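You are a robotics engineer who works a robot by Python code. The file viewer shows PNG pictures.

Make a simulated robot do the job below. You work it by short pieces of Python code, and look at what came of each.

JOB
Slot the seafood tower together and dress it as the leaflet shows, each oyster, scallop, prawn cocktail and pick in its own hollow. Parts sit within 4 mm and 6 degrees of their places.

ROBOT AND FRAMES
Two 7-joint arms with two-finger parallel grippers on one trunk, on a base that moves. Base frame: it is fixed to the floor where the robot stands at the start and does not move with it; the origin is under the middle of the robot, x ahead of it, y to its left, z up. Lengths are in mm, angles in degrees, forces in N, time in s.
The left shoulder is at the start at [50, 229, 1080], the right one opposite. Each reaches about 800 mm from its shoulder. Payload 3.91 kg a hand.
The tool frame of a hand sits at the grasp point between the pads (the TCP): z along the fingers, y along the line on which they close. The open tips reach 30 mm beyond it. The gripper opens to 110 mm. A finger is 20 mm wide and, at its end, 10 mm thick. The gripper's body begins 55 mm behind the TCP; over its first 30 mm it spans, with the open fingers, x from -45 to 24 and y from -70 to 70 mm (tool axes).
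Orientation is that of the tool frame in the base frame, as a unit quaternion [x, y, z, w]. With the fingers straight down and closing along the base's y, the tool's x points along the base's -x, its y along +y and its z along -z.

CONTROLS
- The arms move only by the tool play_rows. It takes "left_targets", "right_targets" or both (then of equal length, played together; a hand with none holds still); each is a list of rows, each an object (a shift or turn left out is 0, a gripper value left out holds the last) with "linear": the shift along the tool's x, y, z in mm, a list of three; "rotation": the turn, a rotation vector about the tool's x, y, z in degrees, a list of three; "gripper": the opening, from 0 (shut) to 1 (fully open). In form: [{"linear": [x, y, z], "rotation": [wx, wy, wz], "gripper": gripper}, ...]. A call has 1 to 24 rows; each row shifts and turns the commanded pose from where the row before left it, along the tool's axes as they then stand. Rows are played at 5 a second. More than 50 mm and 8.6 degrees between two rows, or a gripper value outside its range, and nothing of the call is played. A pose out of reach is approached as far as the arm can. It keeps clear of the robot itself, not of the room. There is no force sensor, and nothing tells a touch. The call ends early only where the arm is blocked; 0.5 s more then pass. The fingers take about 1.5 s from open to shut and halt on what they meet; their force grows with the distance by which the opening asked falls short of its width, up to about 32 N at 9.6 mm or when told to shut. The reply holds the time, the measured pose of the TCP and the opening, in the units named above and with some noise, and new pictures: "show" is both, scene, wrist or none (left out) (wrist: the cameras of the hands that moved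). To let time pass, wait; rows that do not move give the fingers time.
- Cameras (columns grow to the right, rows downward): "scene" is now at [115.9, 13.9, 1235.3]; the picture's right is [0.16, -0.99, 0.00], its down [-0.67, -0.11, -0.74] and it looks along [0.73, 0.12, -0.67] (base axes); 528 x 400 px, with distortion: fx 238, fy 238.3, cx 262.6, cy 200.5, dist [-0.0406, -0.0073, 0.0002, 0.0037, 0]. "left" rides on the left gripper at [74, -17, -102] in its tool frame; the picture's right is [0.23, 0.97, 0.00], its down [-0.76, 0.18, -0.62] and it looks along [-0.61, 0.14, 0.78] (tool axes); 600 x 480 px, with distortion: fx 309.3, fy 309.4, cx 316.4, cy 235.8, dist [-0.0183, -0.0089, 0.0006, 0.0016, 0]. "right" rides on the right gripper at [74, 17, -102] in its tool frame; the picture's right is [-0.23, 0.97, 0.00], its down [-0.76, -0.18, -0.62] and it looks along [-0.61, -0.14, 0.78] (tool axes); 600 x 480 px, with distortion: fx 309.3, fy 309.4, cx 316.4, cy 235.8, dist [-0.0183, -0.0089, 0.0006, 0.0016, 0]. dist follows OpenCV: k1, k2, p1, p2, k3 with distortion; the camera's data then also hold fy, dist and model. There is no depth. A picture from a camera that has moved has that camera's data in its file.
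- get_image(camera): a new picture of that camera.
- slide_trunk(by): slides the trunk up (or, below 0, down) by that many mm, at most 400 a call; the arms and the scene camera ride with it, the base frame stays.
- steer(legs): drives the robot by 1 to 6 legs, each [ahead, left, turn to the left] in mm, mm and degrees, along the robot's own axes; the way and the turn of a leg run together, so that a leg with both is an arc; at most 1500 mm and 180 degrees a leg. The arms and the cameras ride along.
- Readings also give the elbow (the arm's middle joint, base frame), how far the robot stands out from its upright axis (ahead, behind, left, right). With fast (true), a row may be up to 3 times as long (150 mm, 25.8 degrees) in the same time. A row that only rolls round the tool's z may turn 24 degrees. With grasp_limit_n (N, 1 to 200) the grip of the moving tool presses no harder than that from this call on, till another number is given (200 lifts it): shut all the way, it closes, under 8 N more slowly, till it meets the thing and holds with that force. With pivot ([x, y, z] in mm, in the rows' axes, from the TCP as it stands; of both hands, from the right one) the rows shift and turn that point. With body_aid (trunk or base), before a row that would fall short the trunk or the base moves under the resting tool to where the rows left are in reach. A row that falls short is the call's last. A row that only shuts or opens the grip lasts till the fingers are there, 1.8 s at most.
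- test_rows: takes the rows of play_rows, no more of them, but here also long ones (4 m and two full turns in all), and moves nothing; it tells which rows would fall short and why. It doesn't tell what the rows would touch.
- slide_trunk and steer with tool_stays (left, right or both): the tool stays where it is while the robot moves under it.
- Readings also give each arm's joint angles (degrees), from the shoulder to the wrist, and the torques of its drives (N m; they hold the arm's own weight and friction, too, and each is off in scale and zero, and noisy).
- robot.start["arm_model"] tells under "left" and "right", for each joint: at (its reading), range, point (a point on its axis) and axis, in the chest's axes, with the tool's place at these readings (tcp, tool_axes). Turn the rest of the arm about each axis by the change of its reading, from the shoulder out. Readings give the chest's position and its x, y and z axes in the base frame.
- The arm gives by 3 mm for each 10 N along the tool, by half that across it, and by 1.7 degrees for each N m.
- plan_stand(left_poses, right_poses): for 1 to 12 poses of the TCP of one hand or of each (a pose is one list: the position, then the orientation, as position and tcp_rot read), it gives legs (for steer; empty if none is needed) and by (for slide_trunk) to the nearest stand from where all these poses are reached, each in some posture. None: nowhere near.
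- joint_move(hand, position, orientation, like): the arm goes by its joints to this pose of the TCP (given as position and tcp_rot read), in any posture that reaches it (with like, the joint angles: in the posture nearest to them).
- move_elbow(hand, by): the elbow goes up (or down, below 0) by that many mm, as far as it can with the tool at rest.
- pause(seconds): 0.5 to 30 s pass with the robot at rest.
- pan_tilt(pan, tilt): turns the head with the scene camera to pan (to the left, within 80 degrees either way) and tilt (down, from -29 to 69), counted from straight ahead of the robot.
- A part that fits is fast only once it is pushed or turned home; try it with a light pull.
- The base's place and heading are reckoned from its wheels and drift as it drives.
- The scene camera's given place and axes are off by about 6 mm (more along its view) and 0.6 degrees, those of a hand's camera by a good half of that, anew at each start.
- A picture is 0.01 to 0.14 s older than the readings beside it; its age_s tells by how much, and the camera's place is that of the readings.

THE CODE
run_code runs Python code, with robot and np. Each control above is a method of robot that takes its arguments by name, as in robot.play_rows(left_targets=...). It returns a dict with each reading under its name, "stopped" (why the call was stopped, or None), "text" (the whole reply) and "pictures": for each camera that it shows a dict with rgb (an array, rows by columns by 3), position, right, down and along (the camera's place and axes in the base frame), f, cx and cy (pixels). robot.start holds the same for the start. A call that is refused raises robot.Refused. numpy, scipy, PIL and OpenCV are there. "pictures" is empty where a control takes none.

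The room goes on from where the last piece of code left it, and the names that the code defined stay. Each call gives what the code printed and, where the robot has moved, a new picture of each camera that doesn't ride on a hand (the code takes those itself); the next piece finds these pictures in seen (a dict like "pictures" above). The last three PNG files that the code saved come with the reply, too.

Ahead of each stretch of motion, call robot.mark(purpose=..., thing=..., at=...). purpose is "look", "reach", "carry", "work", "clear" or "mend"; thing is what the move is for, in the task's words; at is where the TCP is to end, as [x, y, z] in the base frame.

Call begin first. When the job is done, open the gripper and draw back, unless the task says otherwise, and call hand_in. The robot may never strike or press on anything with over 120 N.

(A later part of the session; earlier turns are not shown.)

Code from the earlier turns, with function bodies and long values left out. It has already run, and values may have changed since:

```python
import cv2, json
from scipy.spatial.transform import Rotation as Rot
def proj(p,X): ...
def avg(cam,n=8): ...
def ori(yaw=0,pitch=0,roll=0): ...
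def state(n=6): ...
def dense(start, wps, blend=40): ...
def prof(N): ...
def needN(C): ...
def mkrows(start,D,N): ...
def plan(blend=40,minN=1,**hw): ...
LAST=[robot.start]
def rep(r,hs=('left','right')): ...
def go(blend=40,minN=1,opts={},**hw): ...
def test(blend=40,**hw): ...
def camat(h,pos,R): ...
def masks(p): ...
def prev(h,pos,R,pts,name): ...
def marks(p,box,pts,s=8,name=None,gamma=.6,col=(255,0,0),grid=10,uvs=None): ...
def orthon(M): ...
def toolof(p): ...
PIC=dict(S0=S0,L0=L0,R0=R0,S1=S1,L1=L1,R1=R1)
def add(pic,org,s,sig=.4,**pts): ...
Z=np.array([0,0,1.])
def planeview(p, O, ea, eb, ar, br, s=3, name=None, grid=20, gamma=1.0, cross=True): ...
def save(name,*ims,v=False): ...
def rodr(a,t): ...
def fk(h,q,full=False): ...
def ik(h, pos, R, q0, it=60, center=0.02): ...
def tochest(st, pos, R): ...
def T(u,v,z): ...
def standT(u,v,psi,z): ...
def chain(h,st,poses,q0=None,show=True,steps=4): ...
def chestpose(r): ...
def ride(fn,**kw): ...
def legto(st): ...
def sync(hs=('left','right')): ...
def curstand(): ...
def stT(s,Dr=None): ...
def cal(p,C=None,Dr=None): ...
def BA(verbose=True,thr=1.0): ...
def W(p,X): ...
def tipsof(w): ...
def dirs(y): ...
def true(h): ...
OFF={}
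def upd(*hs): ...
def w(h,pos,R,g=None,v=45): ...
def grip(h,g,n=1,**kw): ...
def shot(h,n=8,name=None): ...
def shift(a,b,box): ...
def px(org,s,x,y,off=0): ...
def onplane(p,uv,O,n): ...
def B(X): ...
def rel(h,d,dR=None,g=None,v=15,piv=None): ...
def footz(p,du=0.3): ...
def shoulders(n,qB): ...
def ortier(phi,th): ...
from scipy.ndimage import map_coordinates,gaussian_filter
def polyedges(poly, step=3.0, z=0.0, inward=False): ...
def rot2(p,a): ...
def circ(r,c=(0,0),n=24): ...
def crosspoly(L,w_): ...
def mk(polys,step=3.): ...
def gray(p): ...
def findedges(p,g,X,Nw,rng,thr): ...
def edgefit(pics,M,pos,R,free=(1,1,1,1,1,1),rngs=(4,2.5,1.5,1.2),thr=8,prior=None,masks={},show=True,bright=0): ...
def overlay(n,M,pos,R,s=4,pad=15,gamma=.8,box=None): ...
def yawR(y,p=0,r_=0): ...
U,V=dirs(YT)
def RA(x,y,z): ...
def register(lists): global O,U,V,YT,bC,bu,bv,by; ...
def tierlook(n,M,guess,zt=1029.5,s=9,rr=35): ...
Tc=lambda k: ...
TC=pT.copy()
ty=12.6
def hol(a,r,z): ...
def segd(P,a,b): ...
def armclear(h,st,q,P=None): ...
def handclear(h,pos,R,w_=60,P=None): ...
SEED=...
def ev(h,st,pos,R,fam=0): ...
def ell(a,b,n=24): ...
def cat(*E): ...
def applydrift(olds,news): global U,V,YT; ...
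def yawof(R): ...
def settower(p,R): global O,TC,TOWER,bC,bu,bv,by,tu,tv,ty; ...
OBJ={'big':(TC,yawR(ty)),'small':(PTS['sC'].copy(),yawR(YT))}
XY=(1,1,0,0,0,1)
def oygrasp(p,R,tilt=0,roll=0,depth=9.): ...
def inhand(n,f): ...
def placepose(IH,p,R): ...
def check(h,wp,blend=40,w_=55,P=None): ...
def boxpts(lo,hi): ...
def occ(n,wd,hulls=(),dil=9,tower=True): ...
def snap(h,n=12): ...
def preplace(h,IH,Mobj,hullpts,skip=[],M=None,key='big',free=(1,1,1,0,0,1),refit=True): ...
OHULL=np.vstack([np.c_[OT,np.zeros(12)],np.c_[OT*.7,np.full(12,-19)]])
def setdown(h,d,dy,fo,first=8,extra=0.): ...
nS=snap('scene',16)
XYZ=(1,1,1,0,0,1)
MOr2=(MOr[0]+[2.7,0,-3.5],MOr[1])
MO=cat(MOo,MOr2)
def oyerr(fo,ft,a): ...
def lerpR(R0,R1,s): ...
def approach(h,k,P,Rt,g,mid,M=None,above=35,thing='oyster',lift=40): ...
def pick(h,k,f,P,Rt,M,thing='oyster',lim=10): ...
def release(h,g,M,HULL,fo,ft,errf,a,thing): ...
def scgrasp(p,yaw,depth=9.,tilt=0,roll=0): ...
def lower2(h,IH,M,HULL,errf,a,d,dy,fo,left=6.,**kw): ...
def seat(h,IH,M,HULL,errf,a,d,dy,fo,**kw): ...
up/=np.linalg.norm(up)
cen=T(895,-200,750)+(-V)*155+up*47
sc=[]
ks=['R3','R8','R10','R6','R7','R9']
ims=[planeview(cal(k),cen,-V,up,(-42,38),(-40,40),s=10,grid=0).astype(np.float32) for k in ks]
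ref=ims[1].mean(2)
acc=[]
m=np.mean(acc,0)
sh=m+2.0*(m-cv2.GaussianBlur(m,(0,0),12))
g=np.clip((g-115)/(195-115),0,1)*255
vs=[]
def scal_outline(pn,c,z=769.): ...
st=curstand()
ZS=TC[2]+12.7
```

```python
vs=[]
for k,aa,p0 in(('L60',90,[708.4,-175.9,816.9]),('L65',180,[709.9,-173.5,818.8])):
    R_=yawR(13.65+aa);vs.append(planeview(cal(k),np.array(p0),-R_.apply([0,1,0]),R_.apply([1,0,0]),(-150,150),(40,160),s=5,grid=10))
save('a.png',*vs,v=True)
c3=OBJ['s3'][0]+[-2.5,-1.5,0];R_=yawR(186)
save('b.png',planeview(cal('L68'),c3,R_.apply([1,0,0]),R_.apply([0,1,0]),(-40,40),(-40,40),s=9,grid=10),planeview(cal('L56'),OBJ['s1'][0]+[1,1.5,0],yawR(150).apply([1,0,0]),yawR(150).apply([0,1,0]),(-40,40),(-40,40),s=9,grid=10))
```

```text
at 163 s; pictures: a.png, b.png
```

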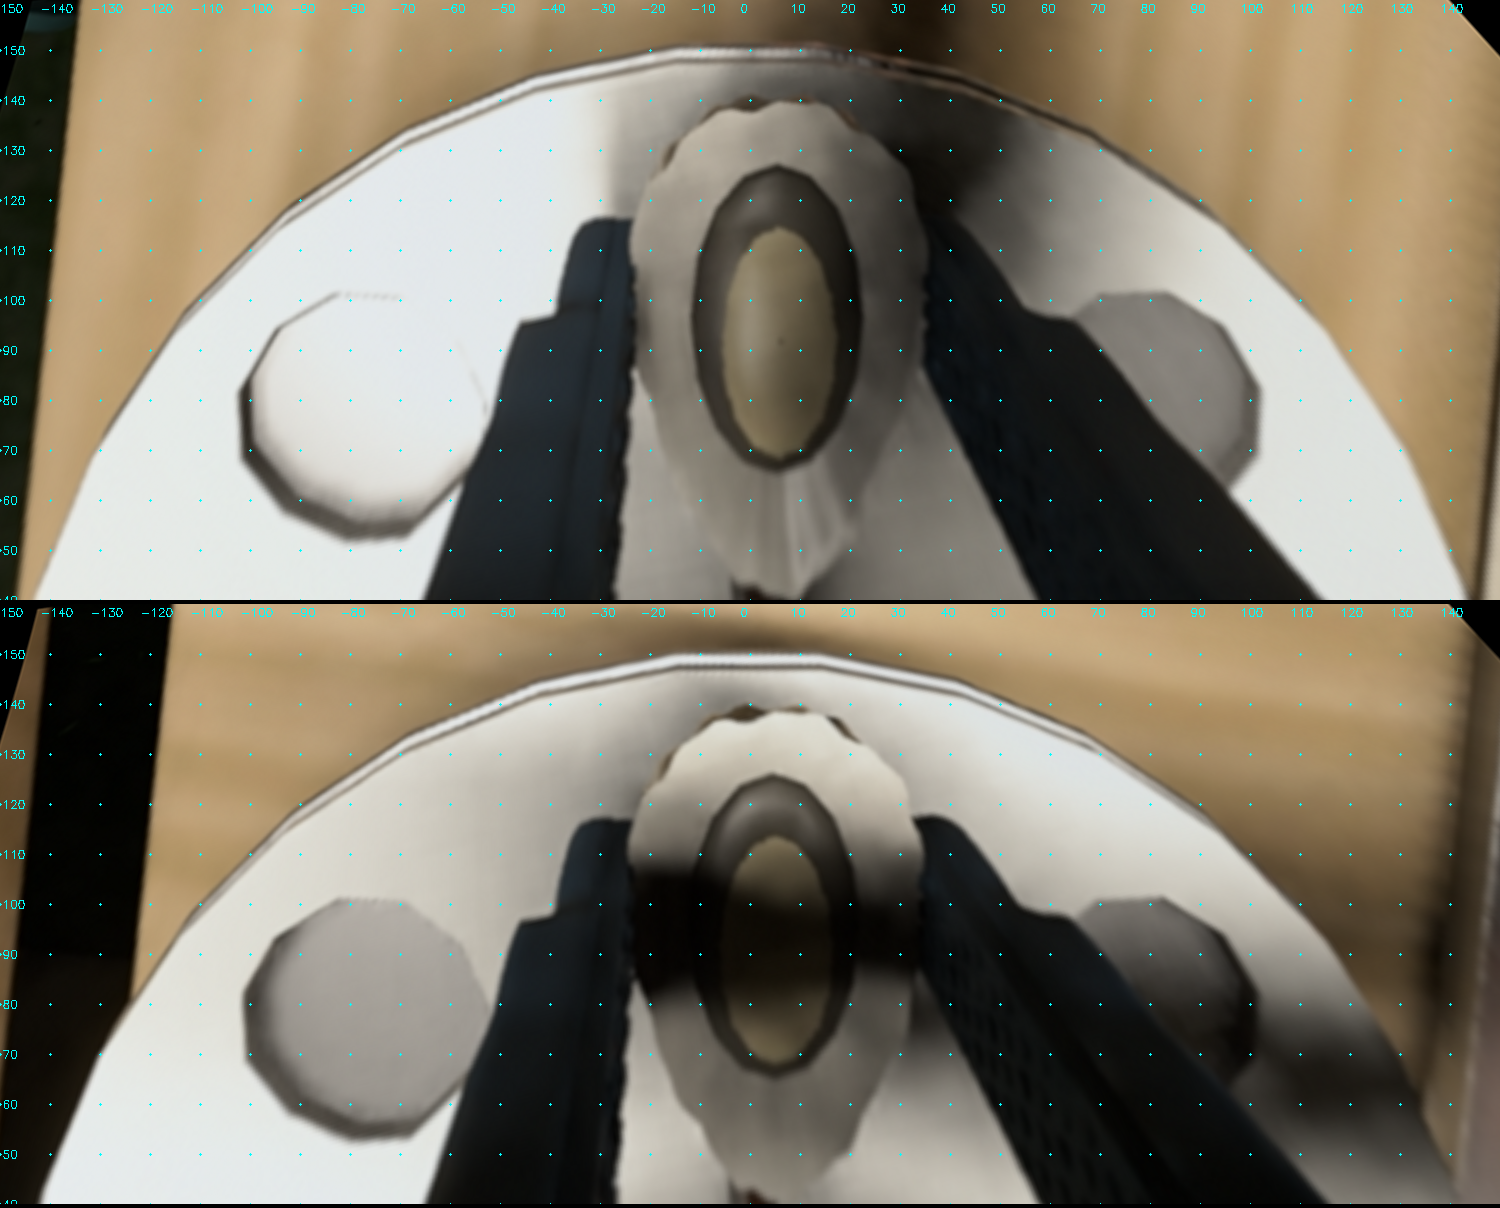

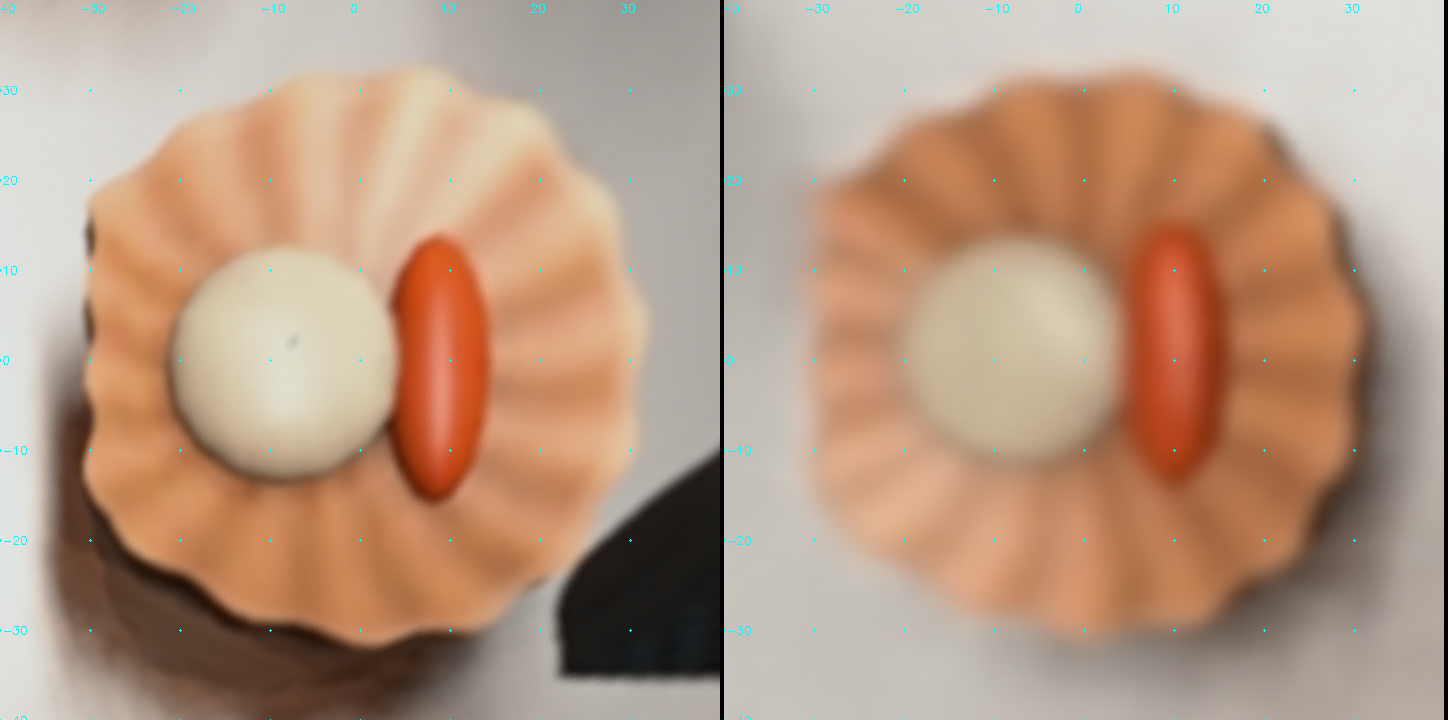

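```python
def chroma(n):
    p=dict(cal(n));a=p['rgb'].astype(np.float32);c=np.clip((a[...,0]-a[...,2])/(a[...,0]+8)*255+30,0,255);p['rgb']=np.dstack([c]*3);return p
def rimM(ap):
    a=(np.arange(32)+.5)*2*np.pi/32;R_=ap/np.cos(np.pi/32);return polyedges(np.c_[R_*np.cos(a),R_*np.sin(a)],5,0,True)
for k,p0 in(('L60',[708.4,-175.9,816.9]),('L61',[708.55,-176.2,817.14]),('L65',[709.9,-173.5,818.8]),('L70',[704.09,-174.77,818.02])):
    for ap in(146.5,147):
        f=edgefit([k],rimM(ap),np.array(p0),yawR(13.65),free=(1,1,1,0,0,0),rngs=(2,1.5),thr=8,masks={0:occ(k,45)},show=False);print(k,ap,f[0]-p0)
# scallop
im=planeview(chroma('L56'),OBJ['s1'][0]+[1,1.5,0]+yawR(150).apply([.7,.7,0]),yawR(150).apply([1,0,0]),yawR(150).apply([0,1,0]),(-40,40),(-40,40),s=9,grid=0)[...,0]
th=np.radians(np.arange(0,360,5));rr=np.arange(24,39,.1);Rs=[]
for t_ in th:
    v=map_coordinates(im.astype(float),[(40-rr*np.sin(t_))*9,(40+rr*np.cos(t_))*9],order=1);g_=gaussian_filter(v,5);Rs.append(rr[np.argmin(np.diff(g_))])
Rs=np.array(Rs);print(Rs.round(1))
MCo=polyedges(np.c_[Rs*np.cos(th),Rs*np.sin(th)],3,0,True);MCo=(MCo[0],MCo[0]/np.linalg.norm(MCo[0],axis=1)[:,None])
MCm=polyedges(circ(12.6),3,0);MCm=(MCm[0][MCm[0][:,0]<9],MCm[1][MCm[0][:,0]<9]);MCr=polyedges(ell(5.3,14.6),2.5,0,True)
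for k,pics in(('s3',['L68','L69','L56']),('s3',['L68',nS]),('s2',['L56','L59']),('s4',['L58','L68']),('s1',['L56',nS])):
    ps=[chroma(q) for q in pics];o=edgefit(ps,MCo,*OBJ[k],free=(1,1,1,0,0,0),rngs=(6,4,3,2),thr=5,show=False)
    m=edgefit(ps,MCm,o[0]+o[1].apply([-8,0,0]),o[1],free=(1,1,1,0,0,0),rngs=(6,4,3,2),thr=5,show=False);r_=edgefit(ps,MCr,o[0]+o[1].apply([9.3,0,0]),o[1],free=XYZ,rngs=(5,4,3,2),thr=5,show=False)
    print(k,o[0],'meat',o[1].inv().apply(m[0]-o[0]),'roe',o[1].inv().apply(r_[0]-o[0]),round(yawof(r_[1]),1))
```

```text
L60 146.5 [-0.23  1.2   1.76]
L60 147 [-0.04  0.61  1.25]
L61 146.5 [-0.11  0.83  1.15]
L61 147 [0.08 0.24 0.69]
L65 146.5 [-0.39 -0.02  0.83]
L65 147 [0.21 0.18 0.32]
L70 146.5 [0.47 0.08 1.37]
L70 147 [-0.15 -0.11  0.86]
[31.3 31.7 31.5 30.8 30.5 31.2 31.7 31.4 30.8 30.7 31.6 31.7 31.5 30.7 30.5 31.1 31.5 30.7 30.1 30.  30.9 31.  30.9 29.9 30.4 31.5 32.5 32.1 32.  33.9 34.7
 33.6 32.9 32.6 31.3 30.2 30.7 31.2 30.8 31.5 33.2 33.6 34.  33.8 34.1 32.1 31.2 31.3 32.1 31.5 31.2 30.2 30.8 31.9 32.  31.3 30.8 31.9 32.8 32.9 32.4 32.3
 32.7 33.1 32.6 32.1 31.8 32.3 32.3 31.9 31.1 30.9]
s3 [653.54 323.91 773.27] meat [-8.5   0.11 -1.02] roe [ 8.7  -0.59 -1.53] -174.8
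s3 [653.4  324.01 771.22] meat [-8.01 -0.3  -0.4 ] roe [ 8.96 -0.55 -1.02] -175.2
s2 [698.26 233.76 769.91] meat [-7.97 -0.59 -1.79] roe [ 9.22 -1.85 -0.63] -81.4
s4 [551.15 372.83 772.09] meat [-9.15 -0.42  0.39] roe [ 8.74  1.02 -1.9 ] 95.2
s1 [673.05 142.89 770.63] meat [-7.79  0.6   0.61] roe [ 8.85  0.36 -1.21] 149.4
at 163 s; pictures: none, as the robot has not moved
```

```python
MC=cat((MCo[0]+[-.3,.7,0],MCo[1]),(MCm[0]+[-8.2,0,-.7],MCm[1]),(MCr[0]+[8.9,0,-1.2],MCr[1]))
CHULL=np.array([[x,y,z] for x,y in circ(33,n=16) for z in(0,-8)])
def fitsc(n,f,rngs=(8,6,4,3,2),free=XY):
    h=PIC[n]['cam'];m={} if h=='scene' else {0:occ(n,LAST[0][h+'_gripper_width'],dil=3,tower=False)}
    return edgefit([chroma(n)],MC,*f,free=free,rngs=rngs,thr=5,masks=m)
for k,p_,yw in(('s1',[673,143],149.4),('s2',[698.3,233.8],278.6),('s3',[653.5,324],185),('s4',[551.2,372.8],95)): OBJ[k]=(np.array([*p_,771.]),yawR(yw))
def hollow12(aa): return polyedges(np.array([rot2(q,aa) for q in circ(25.4,(108.8,0),12)]),3)
MRIM=rimM(147.6)
settower(np.array([708.,-174.5,817.8]),yawR(13.65));ZS=TC[2]+14.6
def approach(h,k,P,Rt,g,mid,fit=None,M=None,above=35,thing='scallop',lift=(0,0,40),dry=False):
    t0,R0_=true(h)
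    wp=[rel(h,lift,v=30)]+[w(h,m[0],lerpR(R0_,Rt,m[1]) if np.isscalar(m[1]) else m[1],g) for m in mid]+[w(h,P+Z*above,Rt,g,v=30)]
    if not check(h,wp,w_=g*110) or dry: print('NOT MOVED');return None
    robot.mark(purpose='reach',thing=thing,at=P.tolist())
    go(**{h:wp});upd(h);n=snap(h)
    if fit is not None:
        f=fit(n,OBJ[k]);print('moved',f[0]-OBJ[k][0]);save('a.png',overlay(n,M,*f,2,box=(0,0,600,400),gamma=1));return n,f
    save('a.png',cv2.resize(PIC[n]['rgb'],None,fx=2,fy=2,interpolation=cv2.INTER_CUBIC)[:800]);return n,None
def scg(f,dl,depth=8.5): return scgrasp(f[0],yawof(f[1])+180+dl,depth)
P,Rt=scg(OBJ['s4'],-35)
OFF['left']=(np.array([.5,6.,-4.5]),Rot.identity())
res=approach('left','s4',P,Rt,.70,[([800,-10,895],.1),([680,230,880],.6),(P+[12,-12,75],1.)],fitsc,MC,lift=(3,3,40))
```

```text
hand [ 35.  46.  60.  83. 113. 136. 162. 193. 229. 267. 305. 341. 378. 416. 449. 456. 459.] 
arm [ 37.  51.  66.  94. 122. 151. 184. 219. 256. 295. 333. 369. 405. 441. 469. 474. 476.] 
margin 8.0 err 0.0 q [ 32. 112. -88. 133.  63. -39. -62.]
17 every row is in reach
left t 166.3 pos [552.9, 372.1, 824.9] err [ 2.2  5.3 -5.6] rot err [-0.06  0.1   0.  ] w 76.5 
   q [35.5, 112.2, -90.8, 131.7, 64.4, -39.4, -63.9] elb [438.5, 514.0, 1254.2] tq [0.42, 7.67, 3.35, 1.17, 0.03, -0.16, -0.16]
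left true [553.92 372.77 826.34] off [ 3.22  5.97 -4.16] [-0.25  0.32 -0.08]
fit [549.48 370.81 771.  ] ypr [93.7  0.   0. ] n [100] rms 0.72 bias [-0.33]
moved [-1.72 -1.99  0.  ]
at 166 s; pictures: scene, a.png
```

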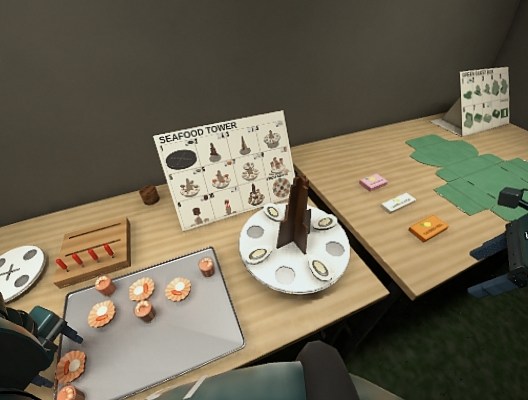

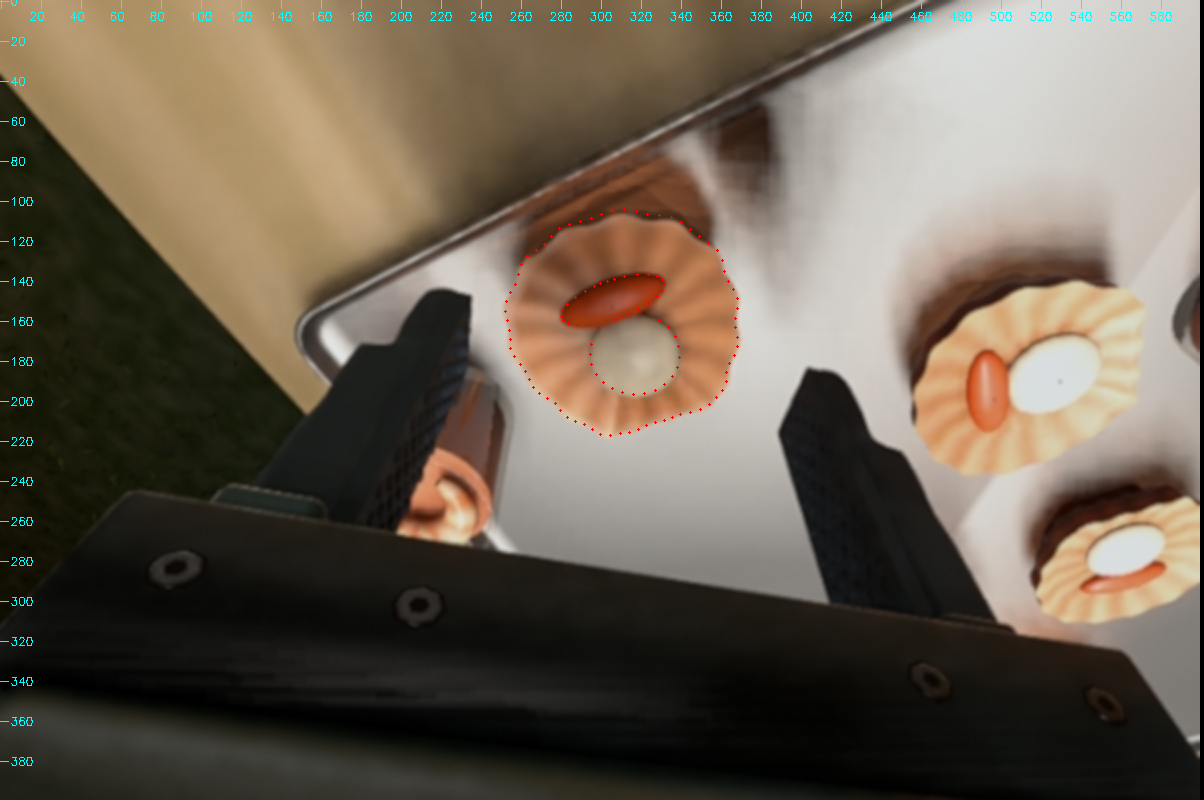

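```python
def pick(h,k,f,P,Rt,M,fit,thing,lim=10):
    OBJ[k]=f;robot.mark(purpose='reach',thing=thing,at=P.tolist())
    go(**{h:[w(h,P,Rt,None,v=14)]});upd(h);print('aim',P);grip(h,0,grasp_limit_n=lim)
    n=snap(h);f=fit(n,f)
    IH=inhand(n,f);print('IH',IH[0],IH[1].as_euler('ZYX',degrees=True));save('a.png',overlay(n,M,*f,2,box=(0,0,600,330),gamma=1));return IH
f=res[1];P,Rt=scg(f,-35);OFF['left']=(np.array([2.,6.,-4.2]),Rot.identity())
IH=pick('left','s4',f,P,Rt,MC,fitsc,'scallop')
a=45;Pp,Rp=placepose(IH,hol(a,108.8,ZS),yawR(ty+a));print(Pp)
t0,R0_=true('left');OFF['left']=(np.array([0,5.,-4.]),OFF['left'][1])
wp=[rel('left',[8,0,72],v=35),w('left',[640,260,878],lerpR(R0_,Rp,.4)),w('left',Pp+[-5,60,50],Rp),w('left',Pp+Z*30,Rp,v=22)]
print(check('left',wp,w_=63))
```

```text
left t 167.4 pos [549.2, 371.5, 791.8] err [ 1.72  6.69 -3.4 ] rot err [ 0.04  0.16 -0.13] w 76.1 
   q [34.3, 106.2, -94.4, 128.2, 56.4, -37.2, -58.3] elb [457.2, 515.3, 1226.1] tq [-0.9, 6.13, 1.48, 0.97, 0.16, -0.01, -0.15]
left true [549.69 371.51 792.15] off [ 2.21  6.7  -3.05] [-0.02  0.29 -0.11]
aim [549.48 370.81 791.  ]
left t 169.0 pos [547.2, 369.6, 789.4] err [-0.28  4.79 -5.8 ] rot err [ 0.1   0.06 -0.13] w 61.0 
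   q [34.2, 106.0, -94.6, 128.3, 55.6, -37.1, -57.7] elb [457.8, 511.7, 1223.8] tq [0.69, 7.16, 2.8, 1.64, 0.0, -0.05, -0.12]
fit [549.65 369.33 771.  ] ypr [93.67  0.    0.  ] n [74] rms 1.19 bias [-1.27]
IH [-0.02  0.09 21.01] [-35.15   0.02 179.84]
[764.64 -81.51 853.41]
hand [455. 456. 429. 388. 349. 307. 265. 224. 185. 148. 116.  93.  73.  55.  42.  35.] 
arm [473. 475. 453. 417. 379. 339. 299. 258. 219. 180. 143. 110.  86.  66.  50.  43.] 
margin 7.0 err 0.0 q [ 67.  21. -70.  73.  66. -94. -84.]
16 every row is in reach
True
at 169 s; pictures: scene, a.png
```

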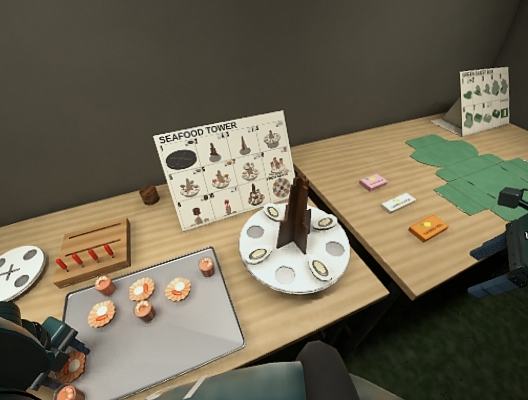

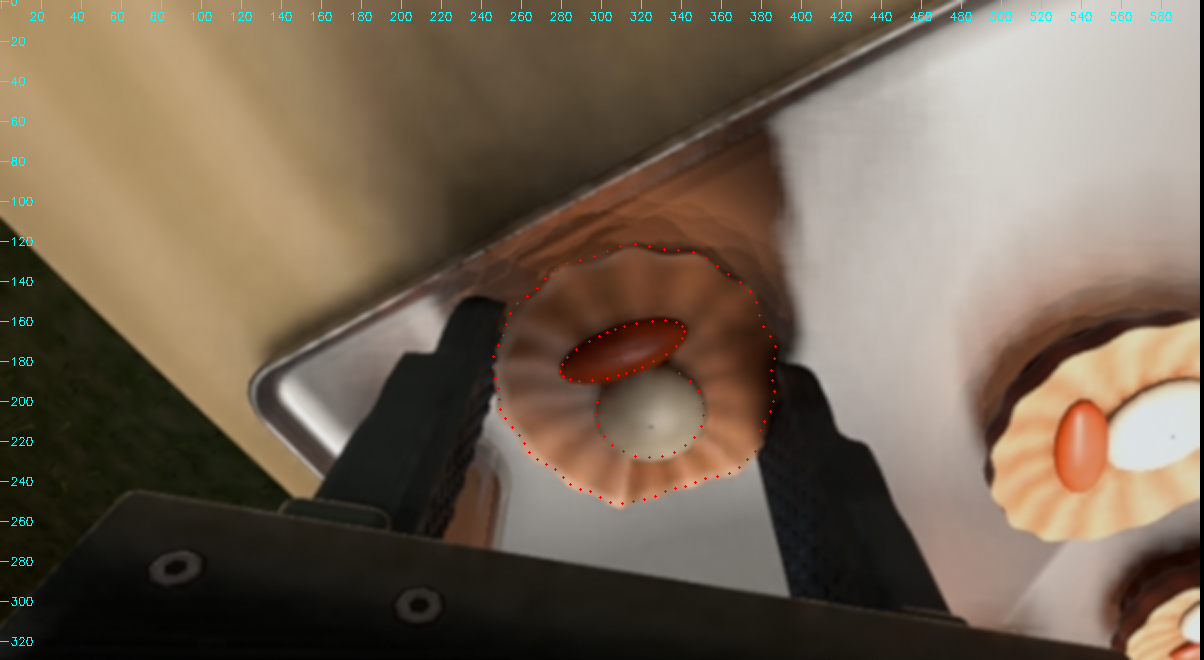

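```python
PLACED={'o1':270,'o3':90,'o2':180,'o4':0}
def placedhulls():
    hs=[]
    for k,aa in PLACED.items():
        if k[0]=='o': hs.append(hol(aa,106.55,TC[2]+15.3)+yawR(ty+aa).apply(OHULL))
        elif k[0]=='s': hs.append(hol(aa,108.8,TC[2]+14.6)+CHULL)
    return hs
def prescal(h,IH,a,refit=True,name='a.png'):
    n=snap(h);t,R=toolof(PIC[n]);fo=(t+R.apply(IH[0]),R*IH[1]);wd=LAST[0][h+'_gripper_width']
    if refit:
        f1=fitsc(n,fo,(5,3,2));print('slip',R.inv().apply(f1[0]-fo[0]),round(yawof(f1[1]*fo[1].inv()),1));fo=f1
    free_h=[x for x in(45,135,225,315) if x not in PLACED.values()]
    M=cat(MRIM,*[hollow12(x) for x in free_h])
    ft=edgefit([n],M,*OBJ['big'],free=XYZ,rngs=(7,5,3,2,1.5),thr=6,masks={0:occ(n,wd,[fo[0]+fo[1].apply(CHULL)]+placedhulls(),dil=5)},prior=[6,6,1.,1,1,.3])
    im=overlay(n,M,*ft,2,box=(0,0,600,330),gamma=1)
    for q in proj(cal(n),fo[0]+fo[1].apply(MC[0])): cv2.circle(im,(int((q[0]+.5)*2),int((q[1]+.5)*2)),1,(0,0,255),-1)
    save(name,im);d,dy=scerr(fo,ft,a);return n,fo,ft,d,dy
def scerr(fo,ft,a):
    tgt=ft[0]+ft[1].apply([*rot2((108.8,0),a),14.6]);d=tgt-fo[0];dy=(yawof(ft[1])+a-yawof(fo[1])+180)%360-180;print('to go',d,'yaw',round(dy,2));return d,dy
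robot.mark(purpose='carry',thing='scallop',at=Pp.tolist())
go(left=wp);upd('left')
n,fo,ft,d,dy=prescal('left',IH,a)
print(inhand(n,fitsc(n,fo,(3,2),XYZ))[0])
```

```text
left t 172.6 pos [765.3, -83.3, 882.4] err [ 0.66  3.21 -5.01] rot err [-0.06  0.02 -0.19] w 61.0 
   q [65.5, 21.1, -68.4, 73.5, 64.5, -94.5, -84.8] elb [655.4, 196.1, 1060.1] tq [16.36, -0.05, 5.87, 2.57, -0.11, -0.02, -0.09]
left true [766.9  -81.35 882.7 ] off [ 2.25  5.16 -4.71] [ 0.03  0.13 -0.14]
fit [766.51 -82.21 861.69] ypr [58.36 -0.12 -0.11] n [81] rms 0.89 bias [0.16]
slip [-0.69  0.58 -0.  ] -0.3
fit [ 707.08 -173.87  816.67] ypr [13.69  0.    0.  ] n [116] rms 0.65 bias [-0.27]
to go [ -2.89   1.29 -30.42] yaw 0.33
fit [766.5  -82.24 861.62] ypr [58.26 -0.12 -0.11] n [83] rms 0.91 bias [0.16]
[-0.74  0.69 21.08]
at 173 s; pictures: scene, a.png
```

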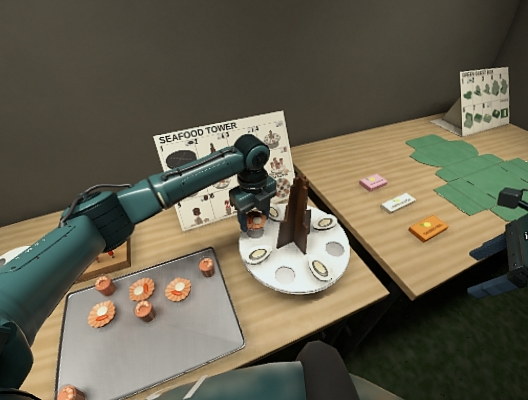

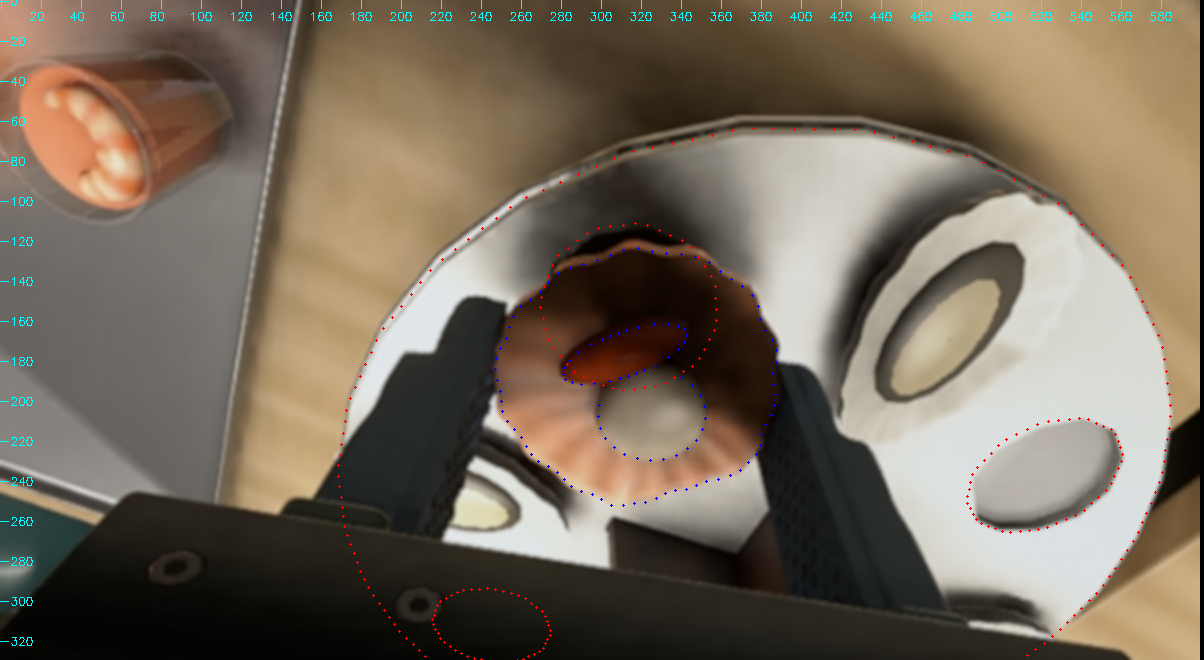

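```python
f4=edgefit([n],MO,hol(0,106.55,ft[0][2]+15.3),yawR(ty),free=XY,rngs=(6,4,3,2),thr=4);oyerr(f4,ft,0)
IH=inhand(n,fo)
def step(h,d,dy,fo,v=8):
    t,R=true(h);go(blend=3,**{h:[rel(h,d,Z*dy,v=v,piv=fo[0]-t)]});upd(h)
step('left',d+[0,0,7],dy,fo,v=12)
n,fo,ft,d,dy=prescal('left',IH,a,refit=False)
```

```text
fit [ 812.55 -148.66  831.97] ypr [12.12  0.    0.  ] n [71] rms 1.0 bias [1.3]
to go [-1.94  0.   -0.3 ] yaw 1.57
left t 173.4 pos [763.5, -79.8, 858.8] err [ 1.76  5.42 -5.19] rot err [-0.06  0.02 -0.41] w 61.0 
   q [64.6, 21.4, -70.8, 73.0, 64.7, -91.5, -84.5] elb [651.2, 200.4, 1051.9] tq [15.78, -0.22, 6.03, 2.7, -0.08, 0.04, -0.2]
left true [764.   -80.37 860.58] off [ 2.26  4.85 -3.41] [-0.08  0.12 -0.36]
fit [ 708.3  -174.45  817.3 ] ypr [12.46  0.    0.  ] n [78] rms 0.71 bias [-0.71]
to go [ 3.2  -1.46 -7.67] yaw -1.01
at 173 s; pictures: scene, a.png
```

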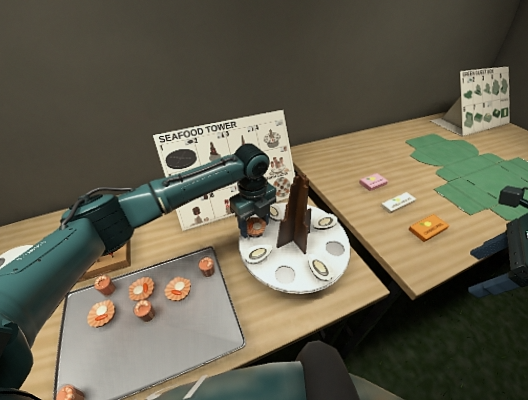

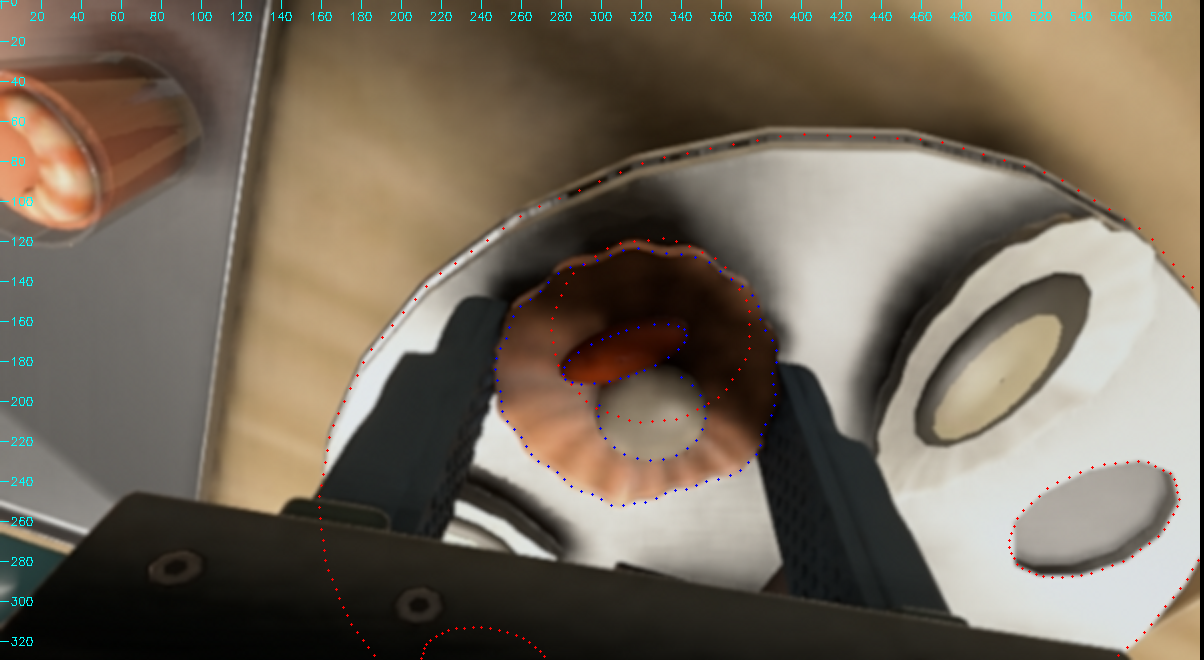

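```python
MRIM=rimM(147.2)
def hollow12(aa): return polyedges(np.array([rot2(q,aa) for q in circ(25.2,(108.8,0),12)]),3)
def tierfit(n,fo,f0,rngs=(3,2,1.5),name='a.png',bright=110):
    h=PIC[n]['cam'];wd=LAST[0][h+'_gripper_width']
    free_h=[x for x in(45,135,225,315) if x not in PLACED.values()]
    M=cat(MRIM,*[hollow12(x) for x in free_h])
    ft=edgefit([n],M,*f0,free=XYZ,rngs=rngs,thr=10,bright=bright,masks={0:occ(n,wd,[fo[0]+fo[1].apply(CHULL)]+placedhulls(),dil=5)},prior=[6,6,1.,1,1,.2])
    im=overlay(n,M,*ft,2,box=(0,0,600,330),gamma=1)
    for q in proj(cal(n),fo[0]+fo[1].apply(MC[0])): cv2.circle(im,(int((q[0]+.5)*2),int((q[1]+.5)*2)),1,(0,0,255),-1)
    save(name,im);return ft
nprev='L%d'%(int(n[1:])-1);t,R=toolof(PIC[nprev]);fprev=(t+R.apply(IH[0]),R*IH[1])
ftp=tierfit(nprev,fprev,(np.array([706.5,-174,817]),yawR(13.65)),name='b.png');scerr(fprev,ftp,a)
ft=tierfit(n,fo,(np.array([706.,-174,817]),yawR(13.65)));d,dy=scerr(fo,ft,a)
for nn,ff in((nprev,ftp),(n,ft)):
    f4=edgefit([nn],MOr2,hol(0,106.55,ff[0][2]+15.3),yawR(ty),free=XY,rngs=(6,4,3,2),thr=4);oyerr(f4,ff,0)
```

```text
fit [ 707.34 -173.54  817.08] ypr [13.61  0.    0.  ] n [108] rms 0.6 bias [-0.34]
to go [ -2.51   1.55 -30.01] yaw 0.26
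fit [ 707.25 -174.41  818.34] ypr [13.52  0.    0.  ] n [77] rms 0.59 bias [-0.41]
to go [ 0.44 -0.35 -6.63] yaw 0.05
fit [ 812.56 -148.47  832.38] ypr [11.96  0.    0.  ] n [40] rms 0.31 bias [1.4]
to go [-1.67  0.01 -0.3 ] yaw 1.65
fit [ 812.35 -149.08  833.64] ypr [12.02  0.    0.  ] n [38] rms 0.32 bias [1.6]
to go [-1.5  -0.42 -0.3 ] yaw 1.49
at 173 s; pictures: b.png, a.png
```

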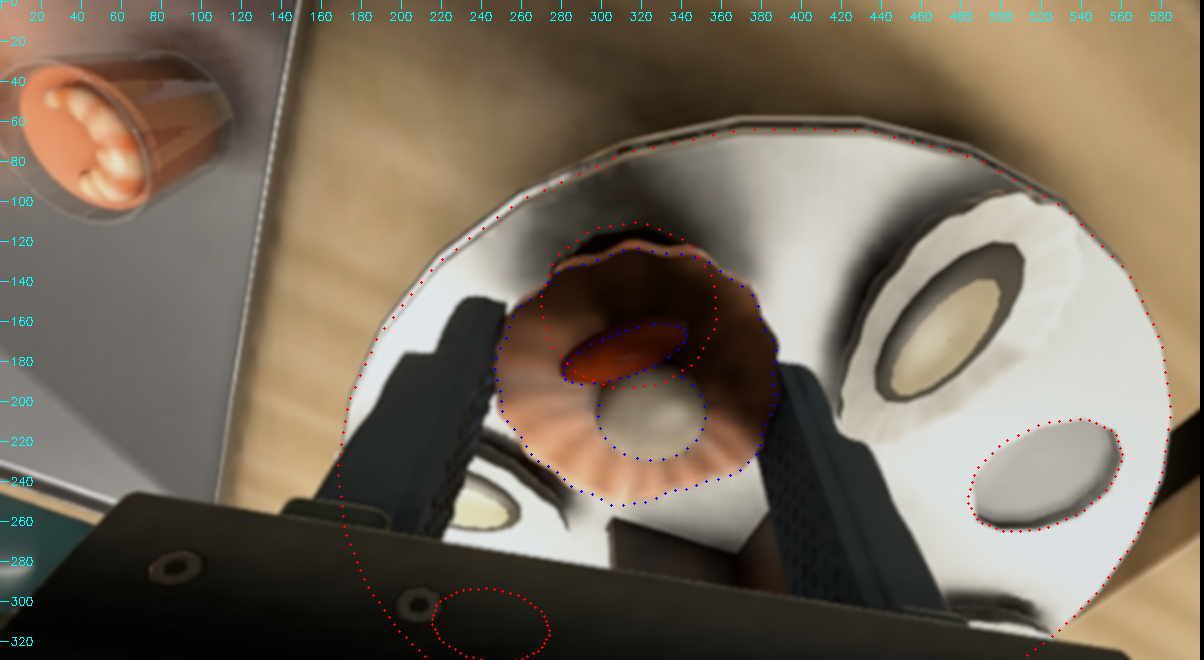

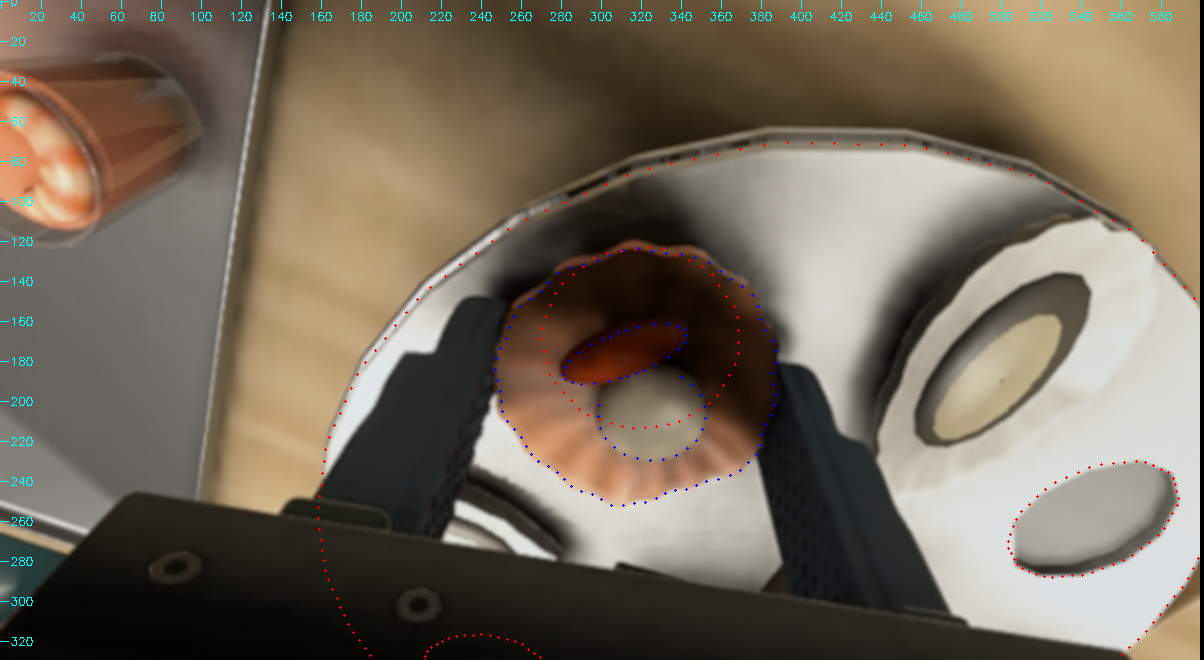

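```python
def prescal(h,IH,a,f0=None,refit=True,name='a.png',rngs=(3,2,1.5)):
    n=snap(h);t,R=toolof(PIC[n]);fo=(t+R.apply(IH[0]),R*IH[1])
    if refit:
        f1=fitsc(n,fo,(5,3,2));print('slip',R.inv().apply(f1[0]-fo[0]),round(yawof(f1[1]*fo[1].inv()),1));fo=f1
    ft=tierfit(n,fo,OBJ['big'] if f0 is None else (f0[0],yawR(ty)),rngs,name);d,dy=scerr(fo,ft,a);return n,fo,ft,d,dy
def screl(h,k,fo,ft,a,g=.68):
    robot.mark(purpose='clear',thing='scallop',at=true(h)[0].tolist());grip(h,g)
    n=snap(h);f=fitsc(n,fo,(6,4,3,2));print('shift on release',f[0]-fo[0]);ft=tierfit(n,f,(ft[0],yawR(ty)),name='b.png');scerr(f,ft,a);OBJ[k]=f;PLACED[k]=a
step('left',np.array([0,-.5,-7.]),0,fo,v=4)
n,fo,ft,d,dy=prescal('left',IH,a,ft)
if np.linalg.norm(d[:2])<2 and abs(d[2])<2: screl('left','s4',fo,ft,a)
```

```text
left t 174.1 pos [763.0, -82.3, 851.6] err [ 1.26  3.42 -5.39] rot err [-0.06  0.02 -0.52] w 61.0 
   q [64.1, 21.0, -71.0, 72.1, 64.3, -90.7, -84.9] elb [654.3, 197.9, 1047.5] tq [16.0, -0.99, 5.67, 2.18, -0.1, 0.01, -0.13]
left true [763.71 -80.32 853.51] off [ 1.97  5.4  -3.48] [-0.11  0.13 -0.46]
fit [763.38 -81.22 832.5 ] ypr [58.71 -0.01 -0.18] n [85] rms 0.97 bias [0.1]
slip [0.05 0.02 0.  ] 0.3
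fit [ 706.64 -173.41  817.72] ypr [13.3  0.   0. ] n [74] rms 0.61 bias [-0.46]
to go [ 0.44  0.38 -0.18] yaw -0.41
left t 174.7 pos [763.0, -82.4, 851.6] err [ 1.26  3.32 -5.39] rot err [-0.06  0.02  0.06] w 75.4 
   q [64.1, 20.9, -71.0, 72.1, 64.2, -90.7, -84.4] elb [654.3, 197.9, 1047.5] tq [15.68, -0.9, 5.55, 2.28, -0.04, -0.07, -0.15]
fit [764.   -81.77 832.5 ] ypr [61.41 -0.01 -0.18] n [87] rms 0.89 bias [-0.73]
shift on release [ 0.62 -0.55  0.  ]
fit [ 706.28 -173.98  820.13] ypr [14.01  0.    0.  ] n [62] rms 0.65 bias [-0.29]
to go [-1.7   1.06  2.23] yaw -2.4
at 175 s; pictures: scene, a.png, b.png
```

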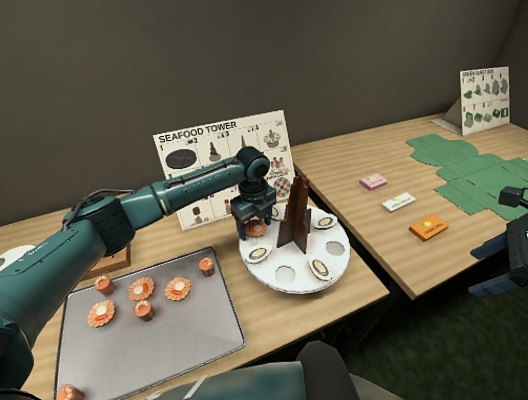

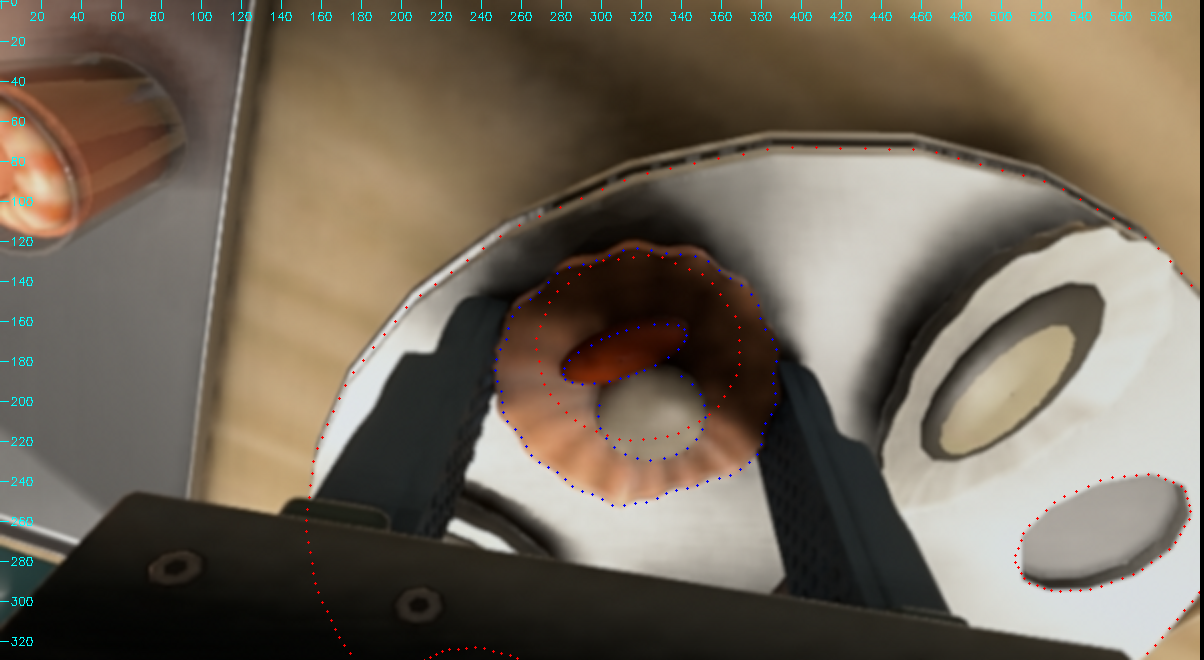

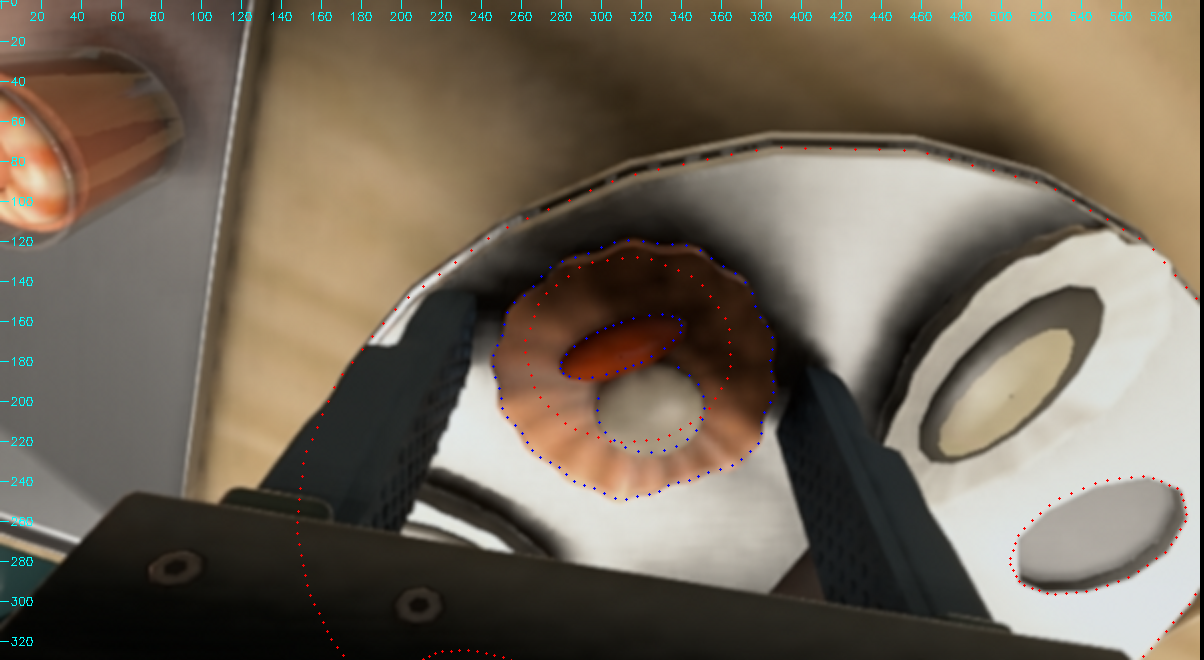

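```python
def scerr(fo,ft,a):
    tgt=ft[0]+ft[1].apply([*rot2((108.8,0),a),13.3]);d=tgt-fo[0];dy=(yawof(ft[1])+a-yawof(fo[1])+180)%360-180;print('to go',d,'yaw',round(dy,2));return d,dy
ZS=TC[2]+13.3
P,Rt=scg(OBJ['s3'],-35)
OFF['left']=(np.array([1.,6.,-4.]),Rot.identity())
res=approach('left','s3',P,Rt,.70,[([720,80,890],.33),(P+[5,-25,75],.95)],fitsc,MC,lift=(0,4,40))
```

```text
hand [ 28.  44.  67.  89. 111. 137. 164. 186. 209. 232. 251. 272. 292. 314. 337. 356. 373. 384. 389.] 
arm [ 37.  58.  81. 106. 132. 160. 186. 208. 228. 250. 271. 293. 313. 335. 356. 378. 394. 401. 404.] 
margin 18.0 err 0.0 q [ 33.  97. -69. 121.  75. -57.  24.]
19 every row is in reach
left t 179.0 pos [652.0, 322.9, 824.7] err [-0.5  4.9 -5.3] rot err [-0.2  -0.3  -0.27] w 76.2 
   q [23.8, 97.9, -62.0, 120.4, 75.5, -53.5, 23.9] elb [494.2, 505.8, 1194.5] tq [4.03, 8.4, 5.19, 0.43, 0.09, -0.15, -0.19]
left true [652.39 324.04 827.49] off [-0.11  6.04 -2.51] [-0.19 -0.48 -0.24]
fit [655.72 323.49 771.  ] ypr [-174.12    0.      0.  ] n [116] rms 0.78 bias [-0.32]
moved [ 2.22 -0.51  0.  ]
at 179 s; pictures: scene, a.png
```

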